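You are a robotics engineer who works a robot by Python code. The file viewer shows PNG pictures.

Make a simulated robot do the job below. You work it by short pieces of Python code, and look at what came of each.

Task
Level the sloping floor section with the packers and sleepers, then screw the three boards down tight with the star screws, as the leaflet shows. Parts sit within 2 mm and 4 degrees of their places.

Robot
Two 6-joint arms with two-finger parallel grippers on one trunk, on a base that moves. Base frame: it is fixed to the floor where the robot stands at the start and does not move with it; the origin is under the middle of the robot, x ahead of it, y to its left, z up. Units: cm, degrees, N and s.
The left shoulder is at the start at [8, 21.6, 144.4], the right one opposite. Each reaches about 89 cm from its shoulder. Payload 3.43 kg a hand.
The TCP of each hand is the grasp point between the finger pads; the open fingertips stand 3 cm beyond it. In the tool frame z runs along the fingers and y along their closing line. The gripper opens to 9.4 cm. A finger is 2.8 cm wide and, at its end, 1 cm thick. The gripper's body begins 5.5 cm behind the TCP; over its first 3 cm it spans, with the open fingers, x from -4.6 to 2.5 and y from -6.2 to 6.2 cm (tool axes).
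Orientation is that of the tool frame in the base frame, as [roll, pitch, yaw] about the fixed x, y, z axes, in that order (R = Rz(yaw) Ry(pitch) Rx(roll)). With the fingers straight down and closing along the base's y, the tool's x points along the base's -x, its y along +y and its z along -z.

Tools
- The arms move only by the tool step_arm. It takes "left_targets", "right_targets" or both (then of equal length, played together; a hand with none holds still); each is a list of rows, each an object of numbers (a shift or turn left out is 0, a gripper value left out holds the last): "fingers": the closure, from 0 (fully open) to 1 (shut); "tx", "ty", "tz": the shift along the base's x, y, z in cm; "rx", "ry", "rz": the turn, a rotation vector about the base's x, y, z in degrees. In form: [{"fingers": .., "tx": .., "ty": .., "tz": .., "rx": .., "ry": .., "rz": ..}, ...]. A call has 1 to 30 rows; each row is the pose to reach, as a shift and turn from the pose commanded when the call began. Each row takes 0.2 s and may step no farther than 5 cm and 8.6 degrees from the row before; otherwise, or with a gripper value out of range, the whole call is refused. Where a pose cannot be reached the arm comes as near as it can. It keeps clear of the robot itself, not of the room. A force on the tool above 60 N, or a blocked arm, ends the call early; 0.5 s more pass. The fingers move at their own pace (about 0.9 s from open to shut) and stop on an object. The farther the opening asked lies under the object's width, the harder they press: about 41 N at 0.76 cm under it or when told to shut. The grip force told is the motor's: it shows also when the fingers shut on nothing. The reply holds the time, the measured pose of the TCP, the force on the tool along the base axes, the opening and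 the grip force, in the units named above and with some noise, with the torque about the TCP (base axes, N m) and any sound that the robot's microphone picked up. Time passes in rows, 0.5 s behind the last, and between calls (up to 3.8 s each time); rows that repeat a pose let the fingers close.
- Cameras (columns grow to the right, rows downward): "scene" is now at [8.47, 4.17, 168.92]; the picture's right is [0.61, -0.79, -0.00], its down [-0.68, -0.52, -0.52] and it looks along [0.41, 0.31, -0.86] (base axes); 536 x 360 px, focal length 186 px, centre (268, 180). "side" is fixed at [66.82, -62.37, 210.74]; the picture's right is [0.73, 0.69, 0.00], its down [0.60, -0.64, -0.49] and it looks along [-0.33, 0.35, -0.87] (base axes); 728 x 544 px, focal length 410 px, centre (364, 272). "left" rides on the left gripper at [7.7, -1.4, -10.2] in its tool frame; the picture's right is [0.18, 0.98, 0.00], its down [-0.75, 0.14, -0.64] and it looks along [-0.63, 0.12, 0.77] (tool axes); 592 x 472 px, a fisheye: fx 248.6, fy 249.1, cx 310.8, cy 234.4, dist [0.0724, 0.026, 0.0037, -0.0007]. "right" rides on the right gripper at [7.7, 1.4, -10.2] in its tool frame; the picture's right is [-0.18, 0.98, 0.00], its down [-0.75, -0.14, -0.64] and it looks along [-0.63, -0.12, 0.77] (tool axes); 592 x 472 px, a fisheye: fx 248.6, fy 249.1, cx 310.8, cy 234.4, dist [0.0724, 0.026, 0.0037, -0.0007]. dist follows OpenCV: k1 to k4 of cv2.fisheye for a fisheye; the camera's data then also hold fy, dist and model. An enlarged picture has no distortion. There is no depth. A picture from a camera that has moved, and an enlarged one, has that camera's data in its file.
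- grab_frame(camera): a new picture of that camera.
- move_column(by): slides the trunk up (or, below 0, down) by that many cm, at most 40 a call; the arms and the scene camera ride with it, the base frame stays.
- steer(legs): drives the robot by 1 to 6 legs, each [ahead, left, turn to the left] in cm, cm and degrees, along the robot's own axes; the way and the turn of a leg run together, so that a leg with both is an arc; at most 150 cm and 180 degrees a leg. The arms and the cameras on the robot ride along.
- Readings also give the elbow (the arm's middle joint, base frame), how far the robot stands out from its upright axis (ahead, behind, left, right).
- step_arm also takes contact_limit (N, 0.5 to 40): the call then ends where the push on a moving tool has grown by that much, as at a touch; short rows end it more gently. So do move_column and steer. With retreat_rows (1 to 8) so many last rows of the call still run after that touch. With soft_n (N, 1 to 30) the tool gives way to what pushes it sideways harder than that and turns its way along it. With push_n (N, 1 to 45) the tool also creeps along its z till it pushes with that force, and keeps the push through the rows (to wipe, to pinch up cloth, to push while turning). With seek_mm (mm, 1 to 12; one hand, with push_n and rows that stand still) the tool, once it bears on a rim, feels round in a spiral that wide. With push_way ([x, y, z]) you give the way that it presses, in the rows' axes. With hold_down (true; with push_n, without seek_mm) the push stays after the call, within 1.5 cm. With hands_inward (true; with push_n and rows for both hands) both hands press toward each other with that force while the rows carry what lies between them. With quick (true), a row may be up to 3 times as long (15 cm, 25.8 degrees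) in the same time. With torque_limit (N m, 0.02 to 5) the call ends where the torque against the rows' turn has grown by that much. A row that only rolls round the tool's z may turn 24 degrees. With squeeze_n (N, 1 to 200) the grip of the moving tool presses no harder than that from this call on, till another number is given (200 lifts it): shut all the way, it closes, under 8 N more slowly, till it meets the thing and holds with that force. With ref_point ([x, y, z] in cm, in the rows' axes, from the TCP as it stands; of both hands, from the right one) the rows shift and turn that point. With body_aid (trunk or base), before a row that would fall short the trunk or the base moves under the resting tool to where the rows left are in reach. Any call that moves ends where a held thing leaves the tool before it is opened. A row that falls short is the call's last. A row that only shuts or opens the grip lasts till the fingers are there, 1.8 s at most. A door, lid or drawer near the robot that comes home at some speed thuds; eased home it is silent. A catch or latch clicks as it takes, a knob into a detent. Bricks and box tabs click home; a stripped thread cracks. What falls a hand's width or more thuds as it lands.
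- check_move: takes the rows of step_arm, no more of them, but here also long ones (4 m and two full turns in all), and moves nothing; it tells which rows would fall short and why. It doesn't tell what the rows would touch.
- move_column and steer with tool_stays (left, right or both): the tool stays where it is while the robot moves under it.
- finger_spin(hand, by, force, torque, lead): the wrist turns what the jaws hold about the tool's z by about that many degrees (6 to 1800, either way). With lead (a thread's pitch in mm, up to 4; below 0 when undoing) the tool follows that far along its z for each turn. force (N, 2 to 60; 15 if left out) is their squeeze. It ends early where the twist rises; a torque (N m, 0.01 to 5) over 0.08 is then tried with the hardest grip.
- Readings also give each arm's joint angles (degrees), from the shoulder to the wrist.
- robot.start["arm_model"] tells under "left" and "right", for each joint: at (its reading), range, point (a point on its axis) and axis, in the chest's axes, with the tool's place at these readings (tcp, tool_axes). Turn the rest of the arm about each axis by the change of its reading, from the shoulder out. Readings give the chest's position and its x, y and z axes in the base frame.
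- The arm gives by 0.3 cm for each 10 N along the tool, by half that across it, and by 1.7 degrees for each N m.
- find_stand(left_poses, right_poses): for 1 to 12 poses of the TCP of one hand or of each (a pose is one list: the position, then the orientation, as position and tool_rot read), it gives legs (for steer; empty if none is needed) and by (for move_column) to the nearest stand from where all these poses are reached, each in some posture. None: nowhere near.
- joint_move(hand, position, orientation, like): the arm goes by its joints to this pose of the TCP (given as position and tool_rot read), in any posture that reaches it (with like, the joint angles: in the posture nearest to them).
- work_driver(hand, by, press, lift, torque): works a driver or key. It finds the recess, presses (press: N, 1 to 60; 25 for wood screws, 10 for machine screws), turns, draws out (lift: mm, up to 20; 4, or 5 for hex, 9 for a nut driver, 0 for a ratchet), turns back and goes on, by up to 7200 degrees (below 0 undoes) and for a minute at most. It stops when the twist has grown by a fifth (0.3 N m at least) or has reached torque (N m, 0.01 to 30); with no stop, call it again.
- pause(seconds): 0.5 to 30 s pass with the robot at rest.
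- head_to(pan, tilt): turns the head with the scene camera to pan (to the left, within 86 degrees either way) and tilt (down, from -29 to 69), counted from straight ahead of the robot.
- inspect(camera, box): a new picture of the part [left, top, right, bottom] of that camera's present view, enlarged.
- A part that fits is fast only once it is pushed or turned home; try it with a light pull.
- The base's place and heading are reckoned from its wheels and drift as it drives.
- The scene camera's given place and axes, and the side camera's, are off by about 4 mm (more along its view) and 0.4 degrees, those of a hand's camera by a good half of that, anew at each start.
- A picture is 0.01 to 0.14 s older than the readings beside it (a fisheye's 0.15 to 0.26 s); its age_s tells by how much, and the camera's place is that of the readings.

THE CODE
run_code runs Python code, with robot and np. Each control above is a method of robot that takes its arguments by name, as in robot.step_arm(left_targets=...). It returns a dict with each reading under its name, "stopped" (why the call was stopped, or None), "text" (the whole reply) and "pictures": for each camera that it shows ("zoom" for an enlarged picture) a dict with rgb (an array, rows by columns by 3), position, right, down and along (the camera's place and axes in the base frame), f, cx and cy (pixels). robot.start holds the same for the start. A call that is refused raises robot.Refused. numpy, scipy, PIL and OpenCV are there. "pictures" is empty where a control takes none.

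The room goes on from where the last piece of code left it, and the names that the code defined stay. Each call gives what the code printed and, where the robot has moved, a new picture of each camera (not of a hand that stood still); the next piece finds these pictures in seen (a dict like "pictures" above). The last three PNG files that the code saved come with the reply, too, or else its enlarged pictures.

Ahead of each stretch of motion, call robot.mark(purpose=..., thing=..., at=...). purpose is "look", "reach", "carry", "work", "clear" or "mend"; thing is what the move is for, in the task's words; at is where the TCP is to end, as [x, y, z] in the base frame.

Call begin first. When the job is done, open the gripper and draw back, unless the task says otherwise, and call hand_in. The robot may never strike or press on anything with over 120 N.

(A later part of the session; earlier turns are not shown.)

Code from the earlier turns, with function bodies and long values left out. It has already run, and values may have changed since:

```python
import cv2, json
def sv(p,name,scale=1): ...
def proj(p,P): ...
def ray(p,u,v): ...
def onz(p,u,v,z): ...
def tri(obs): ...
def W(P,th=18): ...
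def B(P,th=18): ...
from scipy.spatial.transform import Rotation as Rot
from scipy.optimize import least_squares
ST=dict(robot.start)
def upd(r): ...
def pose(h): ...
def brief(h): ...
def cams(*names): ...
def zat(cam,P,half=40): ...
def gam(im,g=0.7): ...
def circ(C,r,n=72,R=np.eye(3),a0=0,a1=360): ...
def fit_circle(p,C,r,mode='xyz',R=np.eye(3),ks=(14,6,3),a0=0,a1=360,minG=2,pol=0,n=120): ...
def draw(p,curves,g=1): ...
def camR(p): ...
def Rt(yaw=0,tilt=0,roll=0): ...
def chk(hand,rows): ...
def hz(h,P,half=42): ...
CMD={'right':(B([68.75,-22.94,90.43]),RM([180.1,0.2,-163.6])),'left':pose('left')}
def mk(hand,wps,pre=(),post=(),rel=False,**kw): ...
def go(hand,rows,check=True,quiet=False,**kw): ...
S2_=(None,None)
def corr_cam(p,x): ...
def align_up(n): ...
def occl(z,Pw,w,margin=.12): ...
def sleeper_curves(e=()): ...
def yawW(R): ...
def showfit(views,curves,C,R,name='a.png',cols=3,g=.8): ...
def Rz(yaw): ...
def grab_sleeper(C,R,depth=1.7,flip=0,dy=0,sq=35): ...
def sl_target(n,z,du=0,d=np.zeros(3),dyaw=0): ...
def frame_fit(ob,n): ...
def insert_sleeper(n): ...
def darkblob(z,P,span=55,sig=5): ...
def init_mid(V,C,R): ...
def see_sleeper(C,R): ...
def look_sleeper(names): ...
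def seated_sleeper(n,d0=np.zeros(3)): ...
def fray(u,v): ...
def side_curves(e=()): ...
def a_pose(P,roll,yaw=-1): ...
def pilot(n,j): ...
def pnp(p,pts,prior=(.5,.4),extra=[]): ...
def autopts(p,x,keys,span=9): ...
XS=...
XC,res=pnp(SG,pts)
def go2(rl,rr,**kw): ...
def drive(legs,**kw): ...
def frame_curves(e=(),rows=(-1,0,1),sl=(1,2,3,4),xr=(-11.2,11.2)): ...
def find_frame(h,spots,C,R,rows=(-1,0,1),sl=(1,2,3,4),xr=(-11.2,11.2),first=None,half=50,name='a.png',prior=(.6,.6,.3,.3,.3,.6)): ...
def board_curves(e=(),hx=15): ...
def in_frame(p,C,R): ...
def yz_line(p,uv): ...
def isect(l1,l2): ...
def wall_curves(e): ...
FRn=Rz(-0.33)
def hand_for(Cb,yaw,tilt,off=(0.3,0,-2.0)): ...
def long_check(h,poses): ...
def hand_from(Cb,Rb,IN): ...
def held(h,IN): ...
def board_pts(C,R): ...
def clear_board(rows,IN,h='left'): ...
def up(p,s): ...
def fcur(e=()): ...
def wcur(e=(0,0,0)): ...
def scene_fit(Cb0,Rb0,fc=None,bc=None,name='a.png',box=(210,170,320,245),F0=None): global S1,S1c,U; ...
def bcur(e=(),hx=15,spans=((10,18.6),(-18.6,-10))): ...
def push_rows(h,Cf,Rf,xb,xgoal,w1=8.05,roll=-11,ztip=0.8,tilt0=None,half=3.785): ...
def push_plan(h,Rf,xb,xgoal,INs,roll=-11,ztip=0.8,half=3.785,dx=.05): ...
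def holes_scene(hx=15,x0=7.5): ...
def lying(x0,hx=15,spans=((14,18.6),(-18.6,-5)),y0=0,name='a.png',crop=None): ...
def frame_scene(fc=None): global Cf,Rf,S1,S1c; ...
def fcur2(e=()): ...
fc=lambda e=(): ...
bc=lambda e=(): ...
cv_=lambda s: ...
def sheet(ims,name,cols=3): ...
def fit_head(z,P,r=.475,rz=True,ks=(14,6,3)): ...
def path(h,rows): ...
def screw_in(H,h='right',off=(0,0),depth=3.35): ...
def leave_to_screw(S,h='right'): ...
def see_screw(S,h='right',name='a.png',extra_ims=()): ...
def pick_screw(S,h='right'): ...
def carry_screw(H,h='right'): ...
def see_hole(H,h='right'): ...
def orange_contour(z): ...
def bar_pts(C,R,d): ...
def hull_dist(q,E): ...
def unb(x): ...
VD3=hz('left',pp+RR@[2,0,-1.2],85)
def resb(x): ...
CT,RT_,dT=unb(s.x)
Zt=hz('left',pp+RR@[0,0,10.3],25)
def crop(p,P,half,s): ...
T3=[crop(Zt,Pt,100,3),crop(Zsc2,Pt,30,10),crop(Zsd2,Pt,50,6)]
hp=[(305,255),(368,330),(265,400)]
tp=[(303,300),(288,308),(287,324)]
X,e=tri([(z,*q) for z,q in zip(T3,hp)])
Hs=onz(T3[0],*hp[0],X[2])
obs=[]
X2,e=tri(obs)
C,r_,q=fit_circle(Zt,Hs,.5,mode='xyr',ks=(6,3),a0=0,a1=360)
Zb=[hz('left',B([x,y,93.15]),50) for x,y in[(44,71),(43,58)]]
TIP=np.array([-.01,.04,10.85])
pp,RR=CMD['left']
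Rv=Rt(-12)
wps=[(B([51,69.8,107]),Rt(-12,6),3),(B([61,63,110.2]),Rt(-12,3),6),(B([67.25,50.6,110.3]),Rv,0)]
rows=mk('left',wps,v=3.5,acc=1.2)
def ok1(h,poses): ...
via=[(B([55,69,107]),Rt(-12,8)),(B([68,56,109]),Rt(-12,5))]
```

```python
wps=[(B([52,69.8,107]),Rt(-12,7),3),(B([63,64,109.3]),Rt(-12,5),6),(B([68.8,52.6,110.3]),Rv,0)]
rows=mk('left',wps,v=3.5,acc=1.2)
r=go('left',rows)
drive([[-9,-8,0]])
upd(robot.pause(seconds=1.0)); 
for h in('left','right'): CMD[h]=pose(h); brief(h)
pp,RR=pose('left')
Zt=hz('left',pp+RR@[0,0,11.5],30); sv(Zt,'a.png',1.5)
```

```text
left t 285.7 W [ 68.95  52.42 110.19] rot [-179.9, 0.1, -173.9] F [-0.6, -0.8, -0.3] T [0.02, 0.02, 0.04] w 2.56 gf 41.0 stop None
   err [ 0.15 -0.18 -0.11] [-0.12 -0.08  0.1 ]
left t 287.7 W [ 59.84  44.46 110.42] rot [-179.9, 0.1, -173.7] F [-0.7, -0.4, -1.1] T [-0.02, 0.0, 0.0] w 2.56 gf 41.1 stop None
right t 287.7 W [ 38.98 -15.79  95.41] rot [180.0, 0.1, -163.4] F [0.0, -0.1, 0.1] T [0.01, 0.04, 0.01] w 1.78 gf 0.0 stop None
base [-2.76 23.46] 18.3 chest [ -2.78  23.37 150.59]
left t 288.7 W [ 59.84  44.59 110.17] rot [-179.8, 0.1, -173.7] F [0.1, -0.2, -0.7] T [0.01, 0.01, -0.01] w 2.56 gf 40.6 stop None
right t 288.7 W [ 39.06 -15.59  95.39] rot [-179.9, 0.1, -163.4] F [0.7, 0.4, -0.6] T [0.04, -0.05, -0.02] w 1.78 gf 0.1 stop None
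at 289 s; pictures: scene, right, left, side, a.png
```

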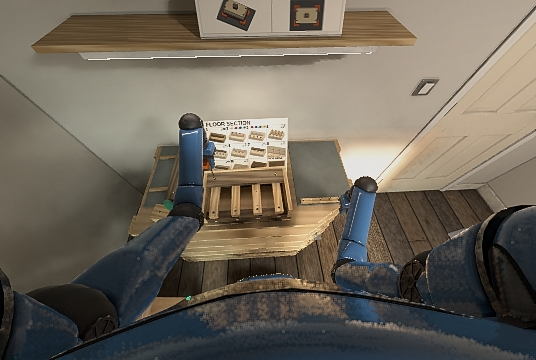

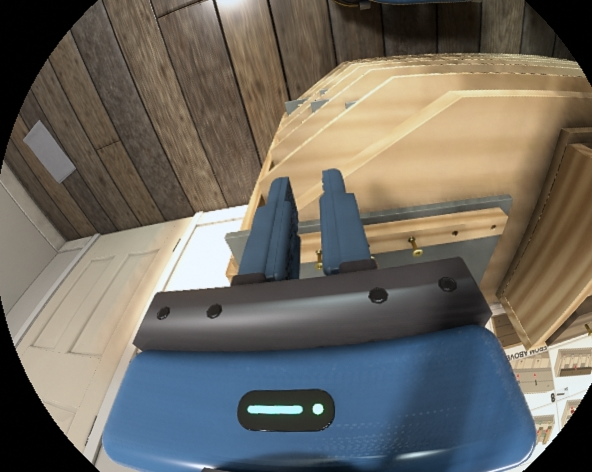

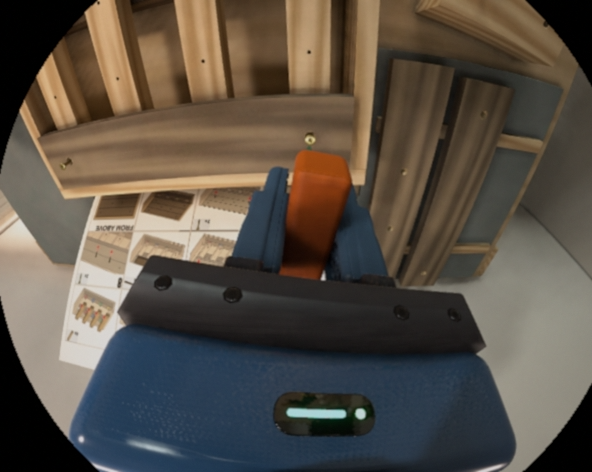

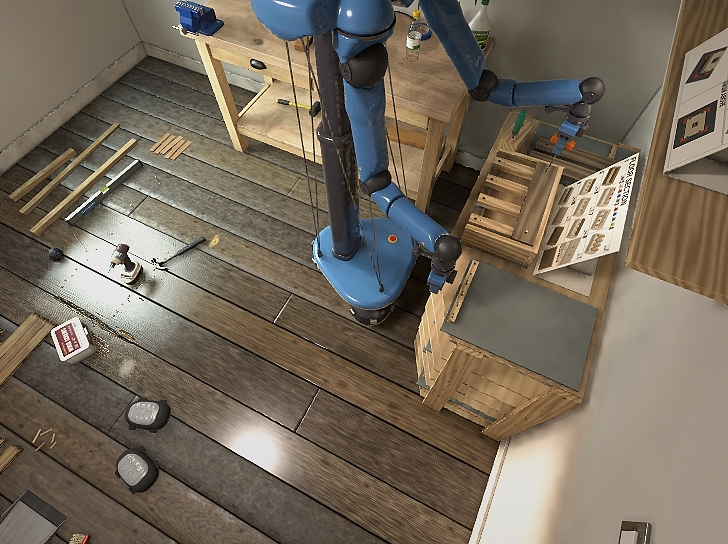

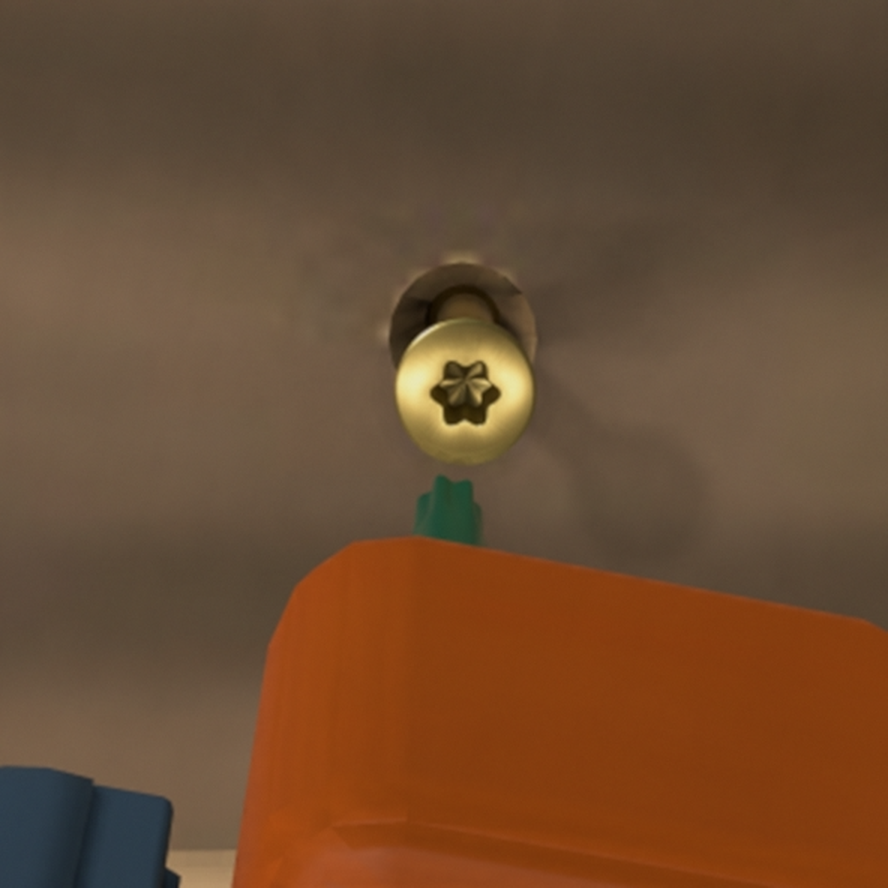

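```python
FLn=B([52.1,29.55,95.1])
CL,RL,V=find_frame('left',[(0,15),(0,5),(-7.6,15),(0,-5)],FLn,FRn,rows=(-1,0),sl=(1,2,3),xr=(-11.2,2),name='b.png')
zb=(CL+RL@[7.6,15,1.8])[2]
Hh,r_,q=fit_circle(Zt,onz(Zt,463/1.5,335/1.5,zb),.515,mode='xy',ks=(6,3),minG=1.5); print('hole',W(Hh),q,RL.T@(Hh-CL))
Hd,r_,q=fit_circle(Zt,onz(Zt,465/1.5,392/1.5,zb+1.3),.475,mode='xyz',ks=(6,3)); print('head',W(Hd),q,'above board',Hd[2]-zb)
tip=pp+RR@TIP; print('tip',W(tip),proj(Zt,tip)*1.5)
cams('scene','side')
Zsc2=corr_cam(zat('scene',Hd,20),XC); Zsd2=corr_cam(zat('side',Hd,25),XS)
T3=[crop(Zt,Hd,120,2.5),crop(Zsc2,Hd,30,10),crop(Zsd2,Hd,50,6)]
sheet([draw(z,[circ(Hd,.475,20),circ(Hh,.515,20),tip],.8) for z in T3],'a.png')
```

```text
frame [51.94 29.68 94.91] yaw -0.38 up [-0.06 -0.08] (0.18, 808, 847)
hole [59.68 44.63 96.74] (0.31, 73) [ 7.64 15.01  1.8 ]
head [59.59 44.66 98.05] (0.56, 68) above board 1.305905649521776
tip [59.87 44.59 99.32] [454.45 505.31]
at 289 s; pictures: b.png, a.png
```

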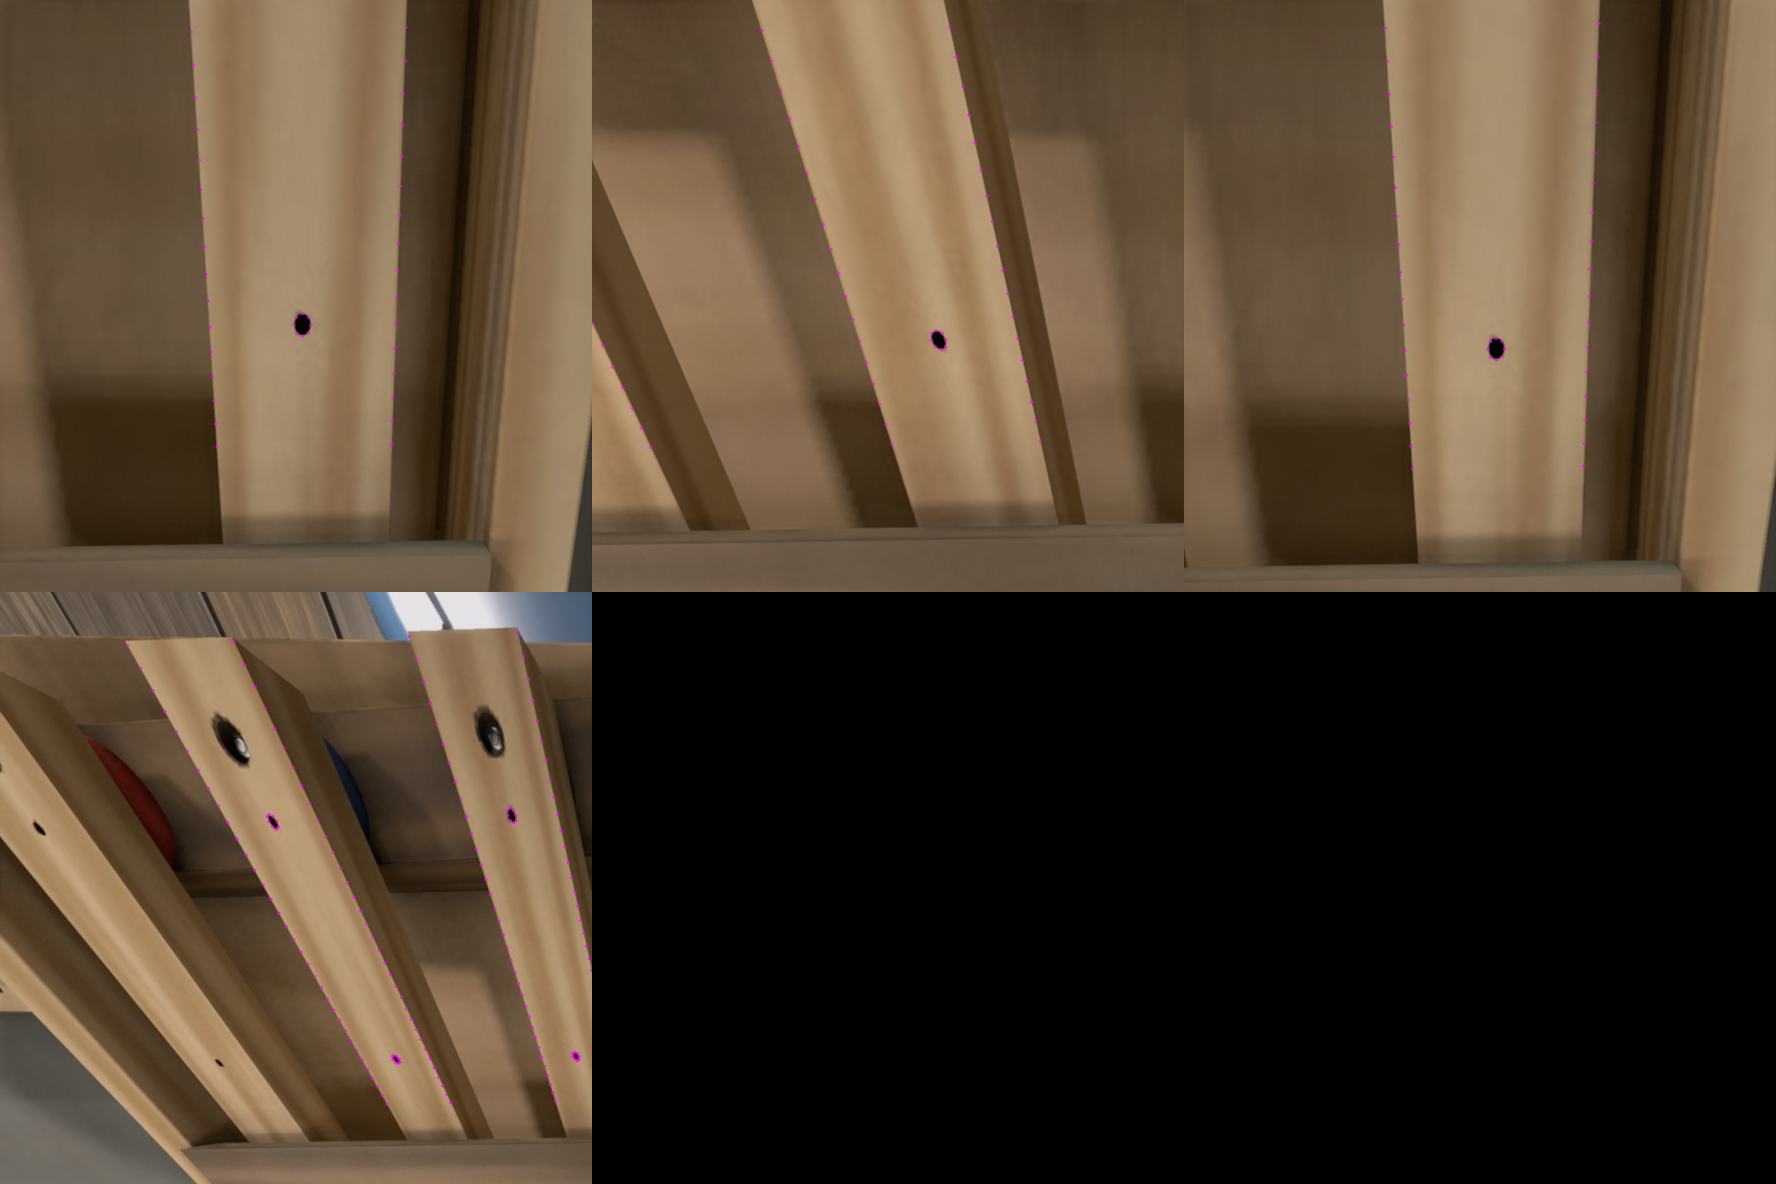

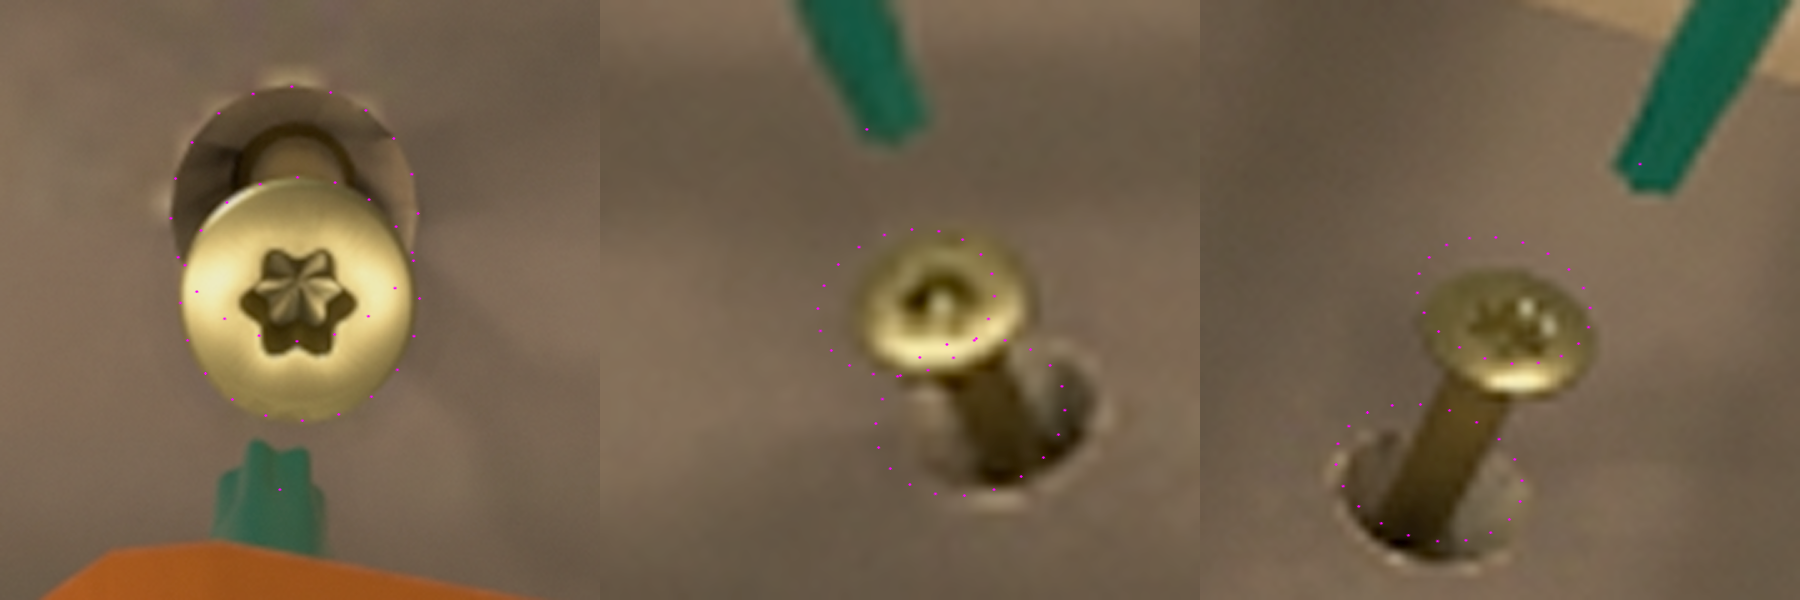

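```python
Hd=B([59.62,44.66,97.98])
robot.mark(purpose='work',thing='star screw, back board left',at=(np.r_[Hd[:2],zb+10.6]).tolist())
def aim(Hd,gap=.55,Rg_=None,v=.6):
    pp,RR=pose('left'); R1=align_up(-RR[:,2])@RR if Rg_ is None else Rg_
    return go('left',mk('left',[(Hd+[0,0,gap]-R1@TIP,R1)],rel=True,v=v,post=S2_),contact_limit=6)
r=aim(Hd)
def look_tip(Hd,name='a.png'):
    global Zt
    pp,RR=pose('left'); Zt=hz('left',pp+RR@[0,0,11.3],30); tip=pp+RR@TIP
    cams('scene','side')
    a=corr_cam(zat('scene',Hd,20),XC); b=corr_cam(zat('side',Hd,25),XS)
    T3=[crop(Zt,Hd,120,2.5),crop(a,Hd,30,10),crop(b,Hd,50,6)]
    sheet([draw(z,[circ(Hd,.475,20),tip,np.r_[tip[:2],Hd[2]]],.8) for z in T3],name); print('tip-head',W(tip-Hd)); return T3
T3=look_tip(Hd)
```

```text
left t 289.7 W [ 59.66  44.49 109.5 ] rot [-179.8, 0.1, -173.7] F [-0.3, -0.3, -0.6] T [0.01, 0.05, -0.02] w 2.56 gf 41.1 stop None
   err [ 0.06 -0.13  0.12] [-0.22 -0.06 -0.  ]
tip-head [ 0.07 -0.17  0.67]
at 290 s; pictures: scene, left, side, a.png
```

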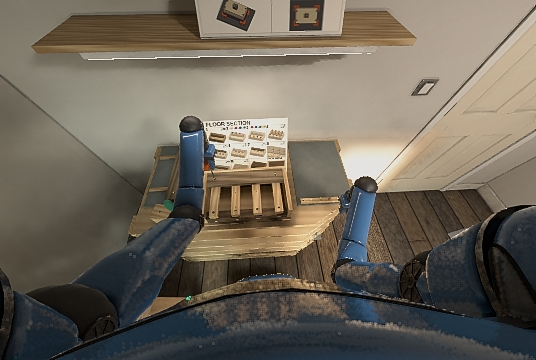

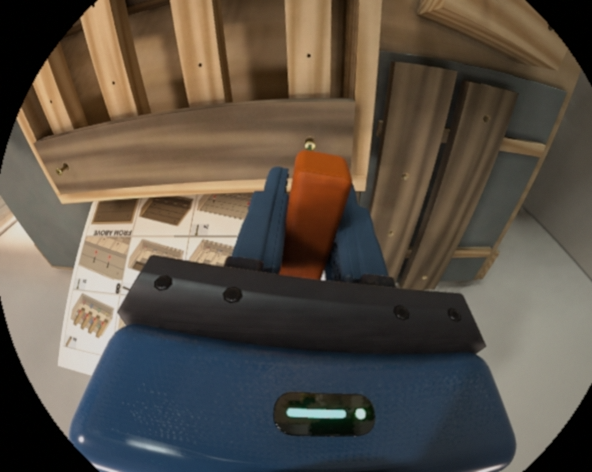

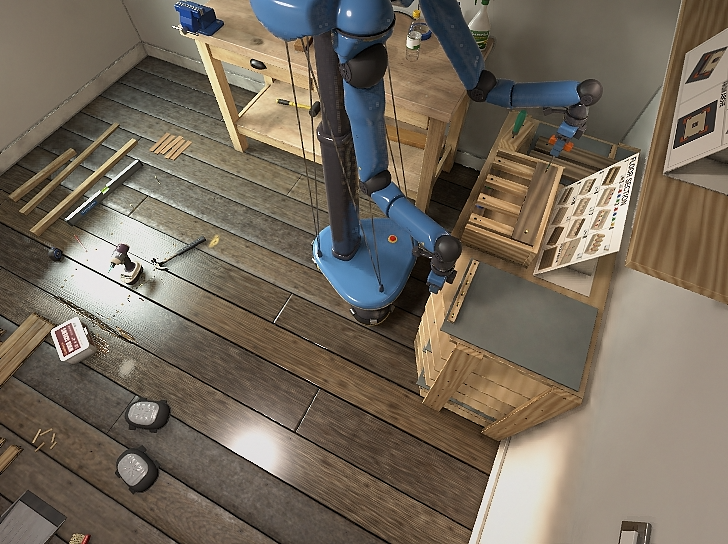

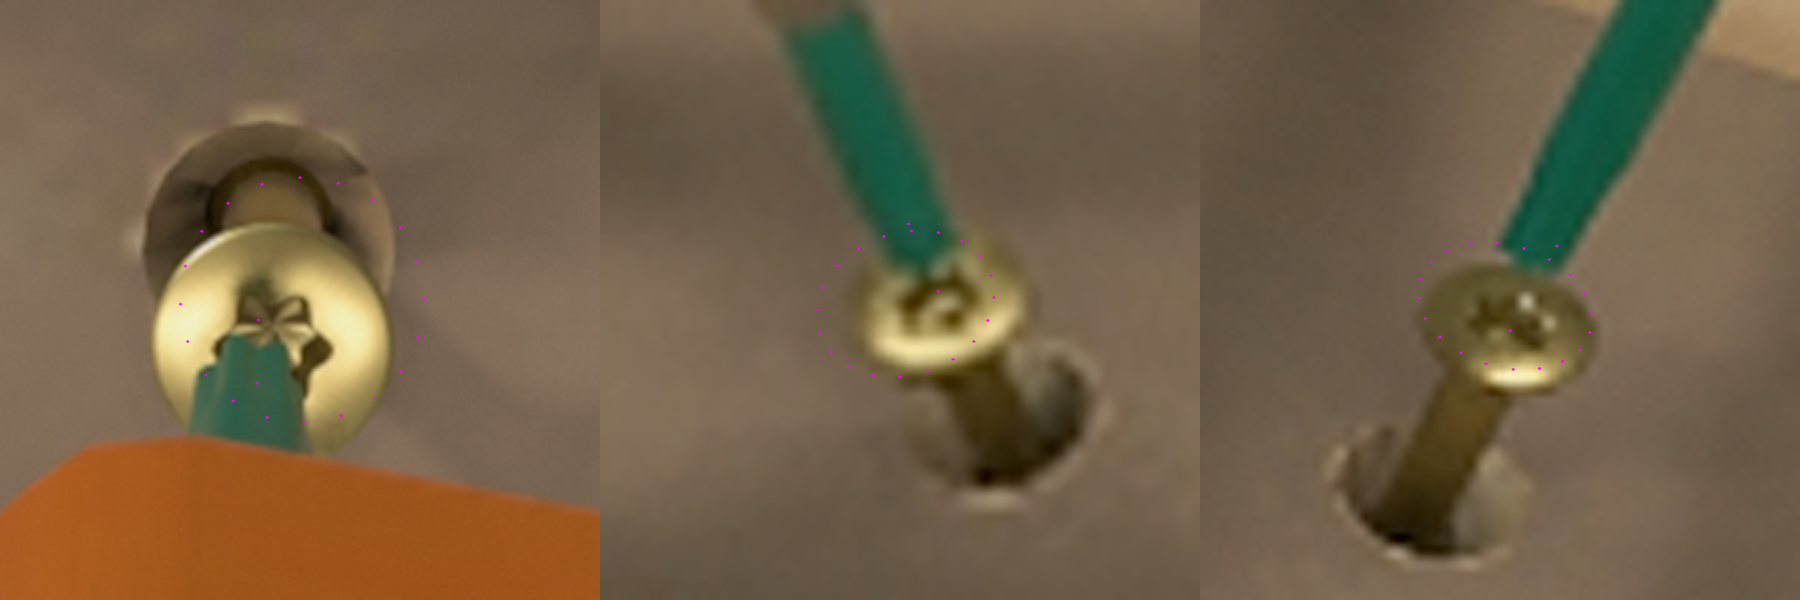

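```python
z0=pose('left')[0][2]
r=upd(robot.work_driver(hand='left',by=3000,press=25,lift=4)); print(r['text'])
CMD['left']=pose('left'); print('sank',z0-pose('left')[0][2])
```

```text
clock: 350.1
left_position: [43.4, 60.24, 107.55]
left_tool_rot: [179.9, 0.0, -81.1]
left_ft_force: [0.4, -0.9, 0.3]
left_ft_torque: [-0.02, 0.01, 0.02]
left_grip_width: 2.56
left_grip_force: 40.5
left_joint angles: [-1.5, 33.4, 0.0, 73.5, 0.0, -107.0, 82.1]
left_elbow: [13.61, 51.3, 122.61]
right_position: [41.96, -2.8, 95.4]
right_tool_rot: [180.0, 0.1, -163.4]
right_ft_force: [-0.5, 1.2, -0.6]
right_ft_torque: [-0.04, 0.03, 0.0]
right_grip_width: 1.78
right_grip_force: 0.0
right_joint angles: [27.8, 3.5, 0.0, 95.5, 0.0, -99.0, -26.3]
right_elbow: [10.3, 2.53, 114.93]
trunk travel left (down, up): [-83.7, 0.3]
robot x, y, heading: [-9.86, 21.48, 18.3]
stands out: [67.7, 40.8, 35.3, 44.4]
chest position: [-9.74, 21.59, 150.61]
chest axes: [[0.9505, 0.3107, -0.0005], [-0.3107, 0.9505, 0.0001], [0.0005, 0.0, 1.0]]
head pan, tilt: [-4.9, 58.0]
stops so far: 1
turned: 466.0
stopped: the work gives way under the push
sank 1.9500000000000028
at 350 s; pictures: scene, left, side
```

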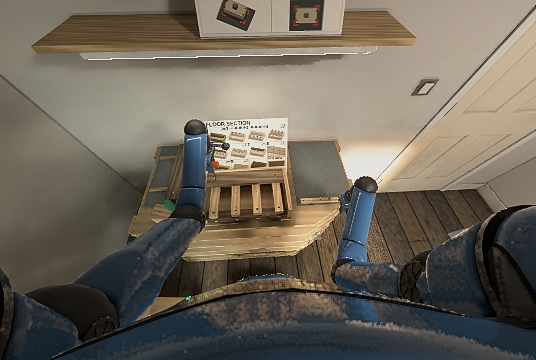

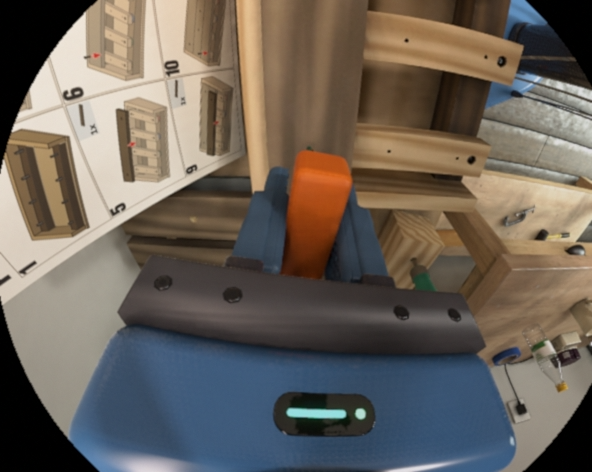

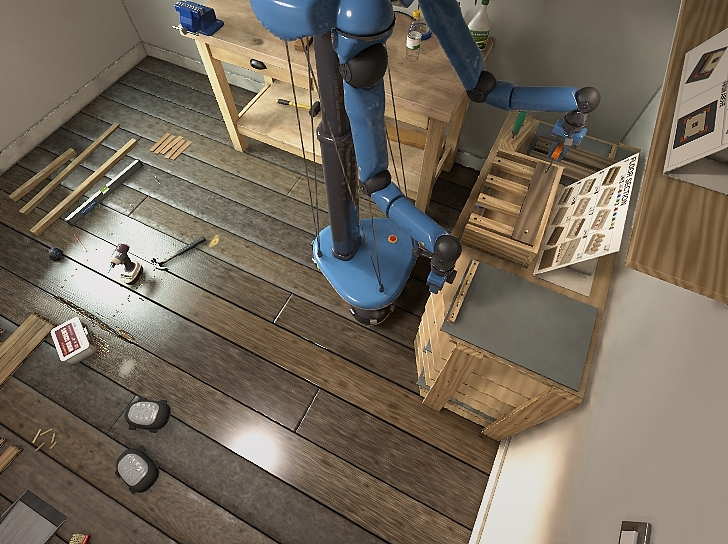

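```python
brief('left'); pp,RR=pose('left'); print(W(pp+RR@TIP))
Zt=hz('left',pp+RR@[0,0,10.8],30)
cams('scene','side')
a=corr_cam(zat('scene',Hd,20),XC); b=corr_cam(zat('side',Hd,25),XS)
a2=corr_cam(zat('scene',Hd+[0,0,6],30),XC); b2=corr_cam(zat('side',Hd+[0,0,6],35),XS)
Zg=hz('left',pp+RR@[2,0,-1.2],85)
sheet([gam(z['rgb'],.8) for z in [Zt,crop(a,Hd,50,6),crop(b,Hd,75,4),Zg,a2,crop(b2,Hd+[0,0,6],270,1.1)]],'a.png')
```

```text
left t 350.1 W [ 59.89  43.88 107.55] rot [179.9, 0.0, -81.1] F [0.4, -0.9, 0.3] T [-0.02, 0.01, 0.02] w 2.56 gf 40.5 stop the work gives way under the push
[59.83 43.9  96.7 ]
at 350 s; pictures: a.png
```

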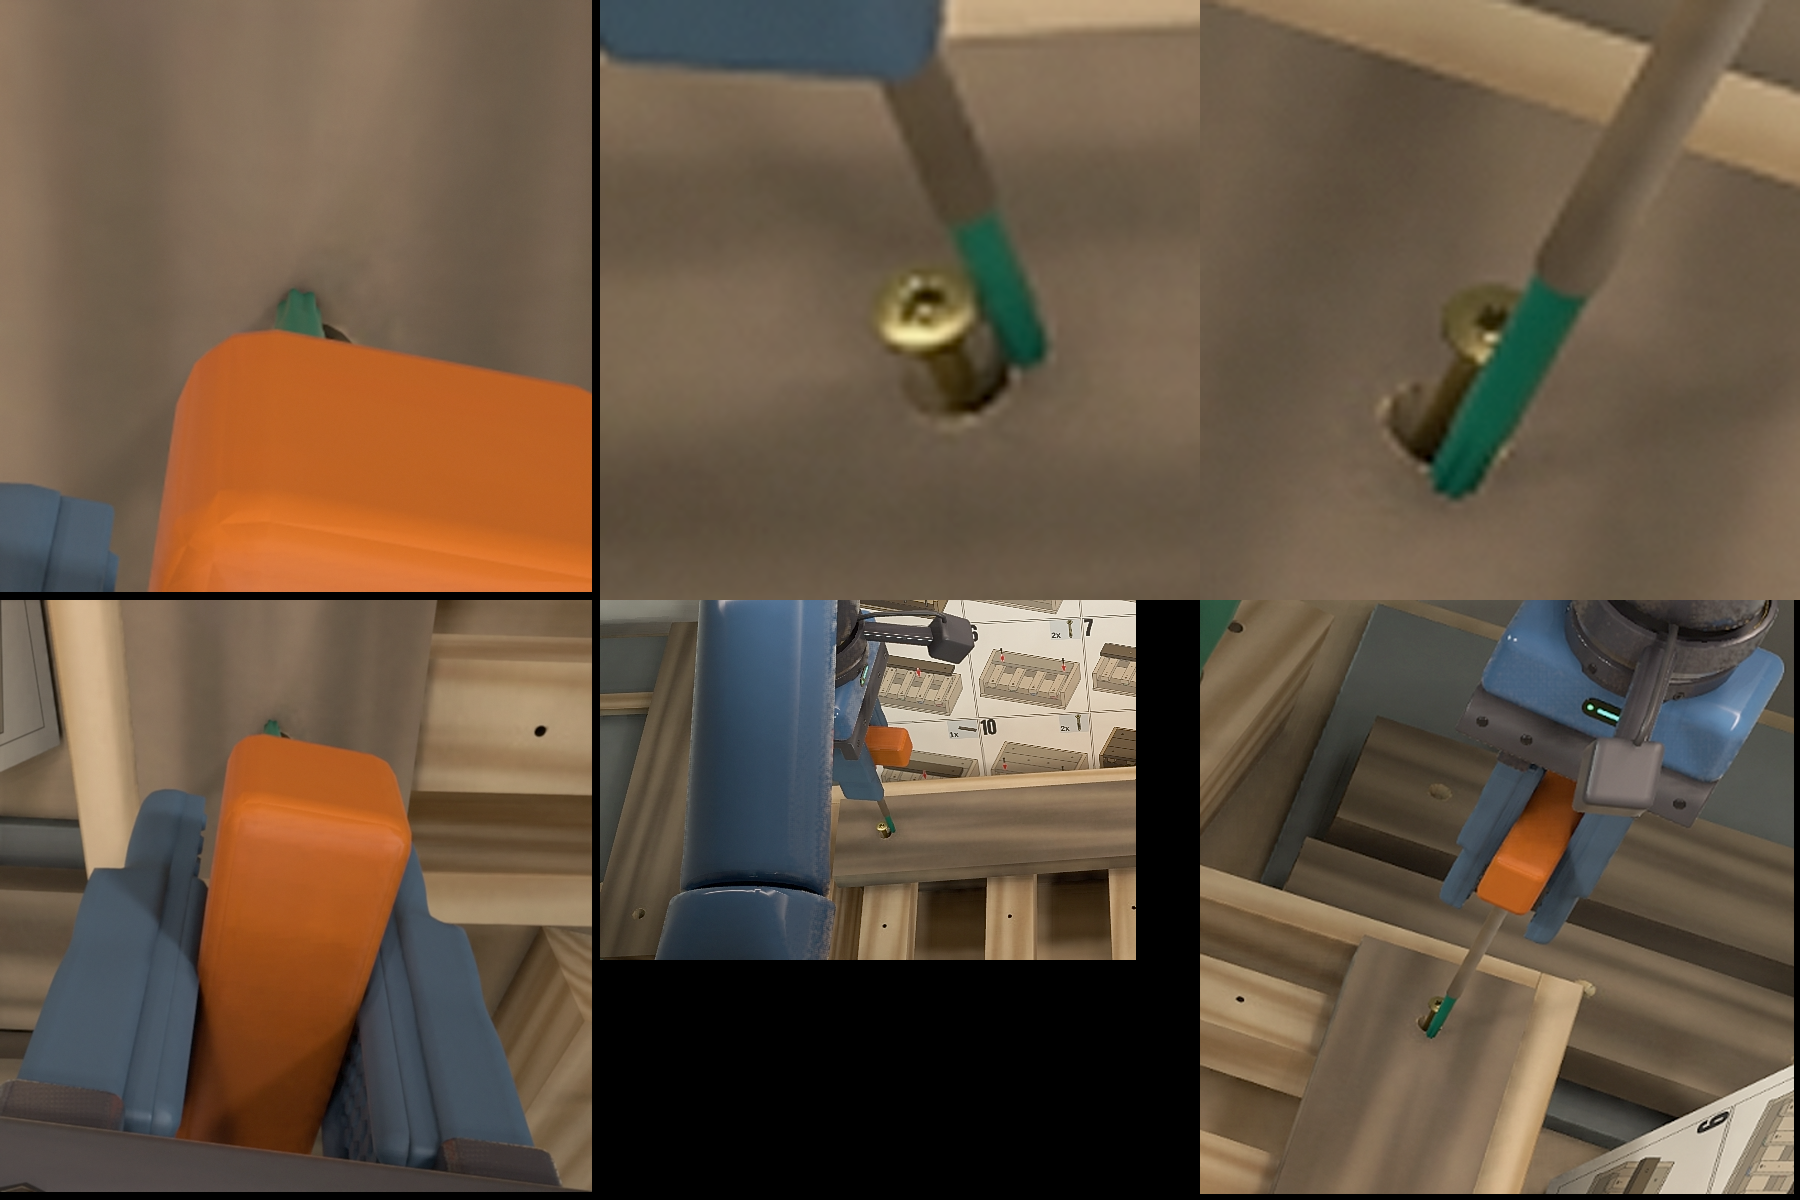

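```python
A=[T3[1],T3[2]]; Bn=[crop(a,Hd,30,10),crop(b,Hd,50,6)]
def grid(im,step=50):
    im=gam(im,.7).copy()
    for k in range(0,600,step):
        cv2.line(im,(k,0),(k,8),(255,255,255),1); cv2.line(im,(0,k),(8,k),(255,255,255),1)
    return im
sheet([grid(z['rgb']) for z in A+Bn],'a.png',2)
for z in A+Bn: print(z['cx'],z['cy'],z['position'])
```

```text
5170.0 520.0 [  0.46  24.22 174.73]
-11652.0 7041.599999999999 [ 66.17 -62.2  210.89]
5170.0 520.0 [  0.49  24.22 174.71]
-11652.0 7041.599999999999 [ 66.17 -62.2  210.89]
at 350 s; pictures: a.png
```

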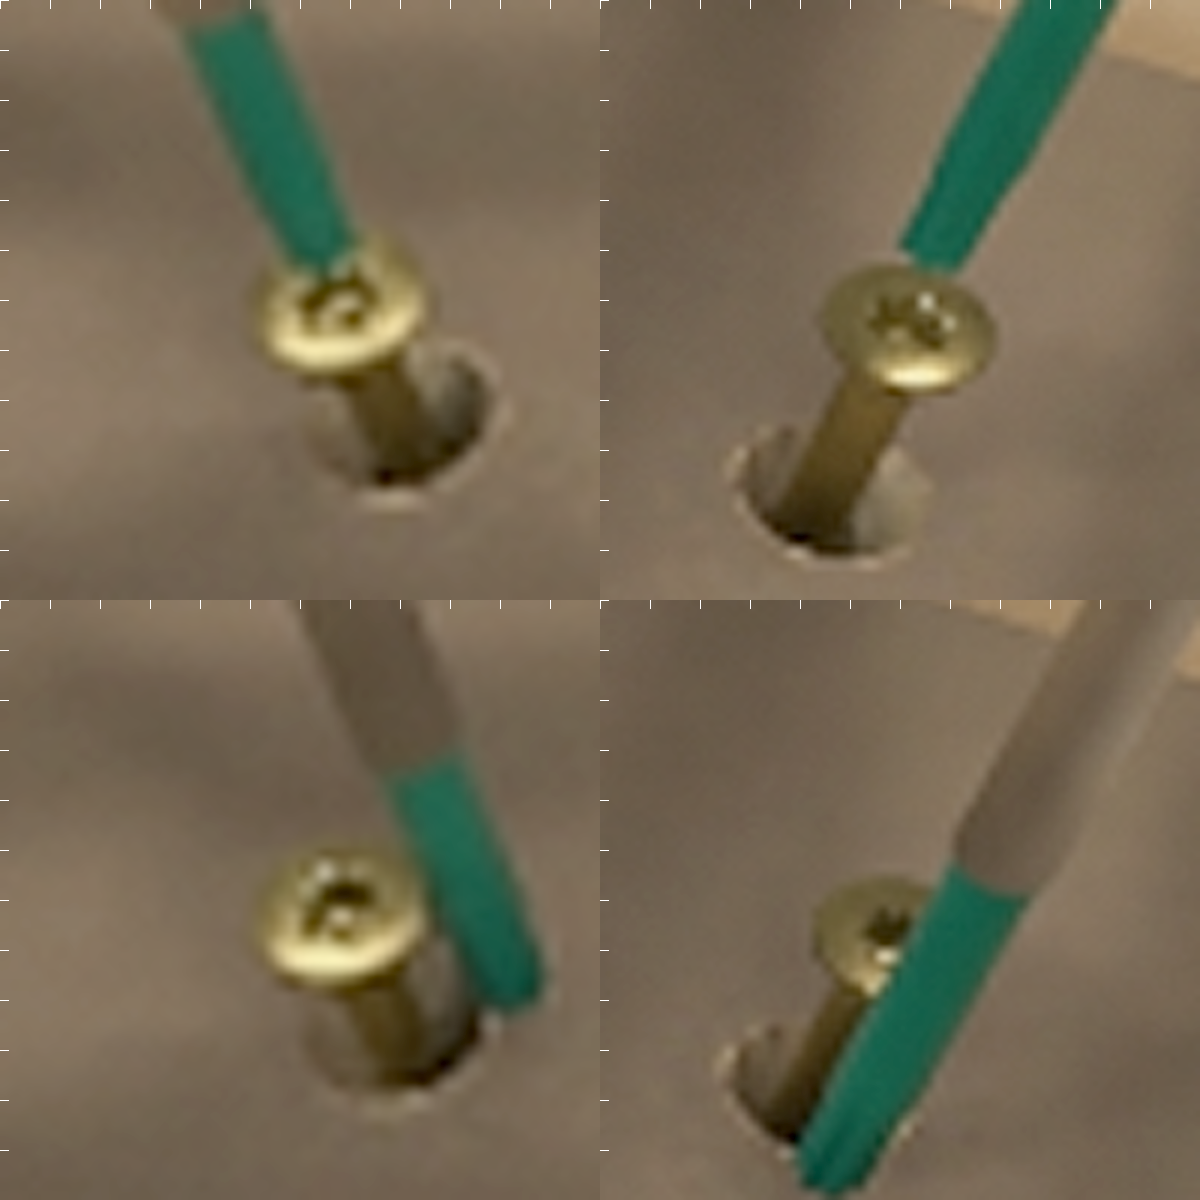

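```python
def in_tool(z):
    q=dict(z); p_,R_=z['tcp']; q['position']=R_.T@(z['position']-p_); q['right'],q['down'],q['along']=(R_.T@camR(z)).T; q.pop('tcp'); q.pop('_f',None); return q
def tipview(z): 
    c=crop(in_tool(z),TIP,75,4); return draw(c,[TIP,circ(TIP,.2,12)],.8)
Zold=T3[0]; 
def bar_in_tool(z):
    zt=in_tool(z); E=orange_contour(z)[::2]; E=E[E[:,1]<480]
    un=lambda x:(x[:3],Rot.from_rotvec(x[3:],degrees=True).as_matrix())
    f=lambda x:np.r_[hull_dist(proj(zt,bar_pts(*un(x),dT)),E)+.5,x[3:]*.5]
    s=least_squares(f,[.09,0,-1.1,0,0,0],loss='cauchy',f_scale=1); return s.x,np.median(np.abs(s.fun))
print(bar_in_tool(VD3)); print(bar_in_tool(Zg))
sheet([tipview(Zold),tipview(Zt)],'a.png')
```

```text
(array([ 0.09, -0.03, -1.06, -0.33,  0.78,  0.15]), np.float64(0.3292031534934239))
(array([ 0.12, -0.05, -1.24, -0.33, -1.85, -0.09]), np.float64(0.47658821192429457))
at 350 s; pictures: a.png
```

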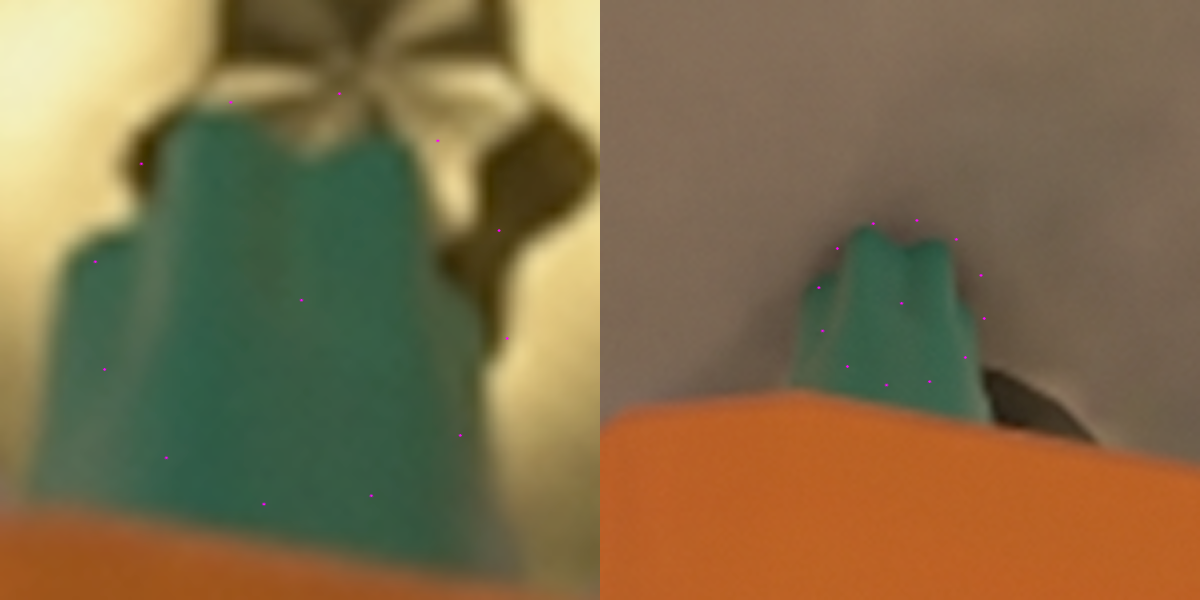

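```python
TIP=np.array([0.,.02,10.8])
pp,RR=pose('left'); CMD['left']=(pp,RR)
Hd=B([59.58,44.66,97.85])
robot.mark(purpose='mend',thing='star screw, back board left',at=(Hd+[0,0,11.3]).tolist())
y0=yawW(-RR); print(y0)
R1=Rt(y0+25); R2=Rt(152)
wps=[(pp+B([0,-.08,1.75]),Rt(y0+4),.3),(Hd+[0,0,.55]-R2@TIP,R2,0)]
rows=mk('left',wps,v=1.0,w=8,acc=.6,post=S2_); print(len(rows))
r=go('left',rows); print(ST['left_joint angles'])
T3=look_tip(Hd)
```

```text
80.90000000000002
14
left t 353.0 W [ 59.73  44.5  109.25] rot [179.9, 0.4, -10.2] F [0.2, 0.3, -0.9] T [0.03, -0.01, -0.02] w 2.56 gf 41.4 stop None
   err [ 0.15 -0.18  0.05] [ 0.1  0.4 -0.2]
[-0.8, 33.9, 0.0, 75.7, -0.3, -109.9, 152.4]
tip-head [ 0.07 -0.16  0.6 ]
at 353 s; pictures: scene, left, side, a.png
```

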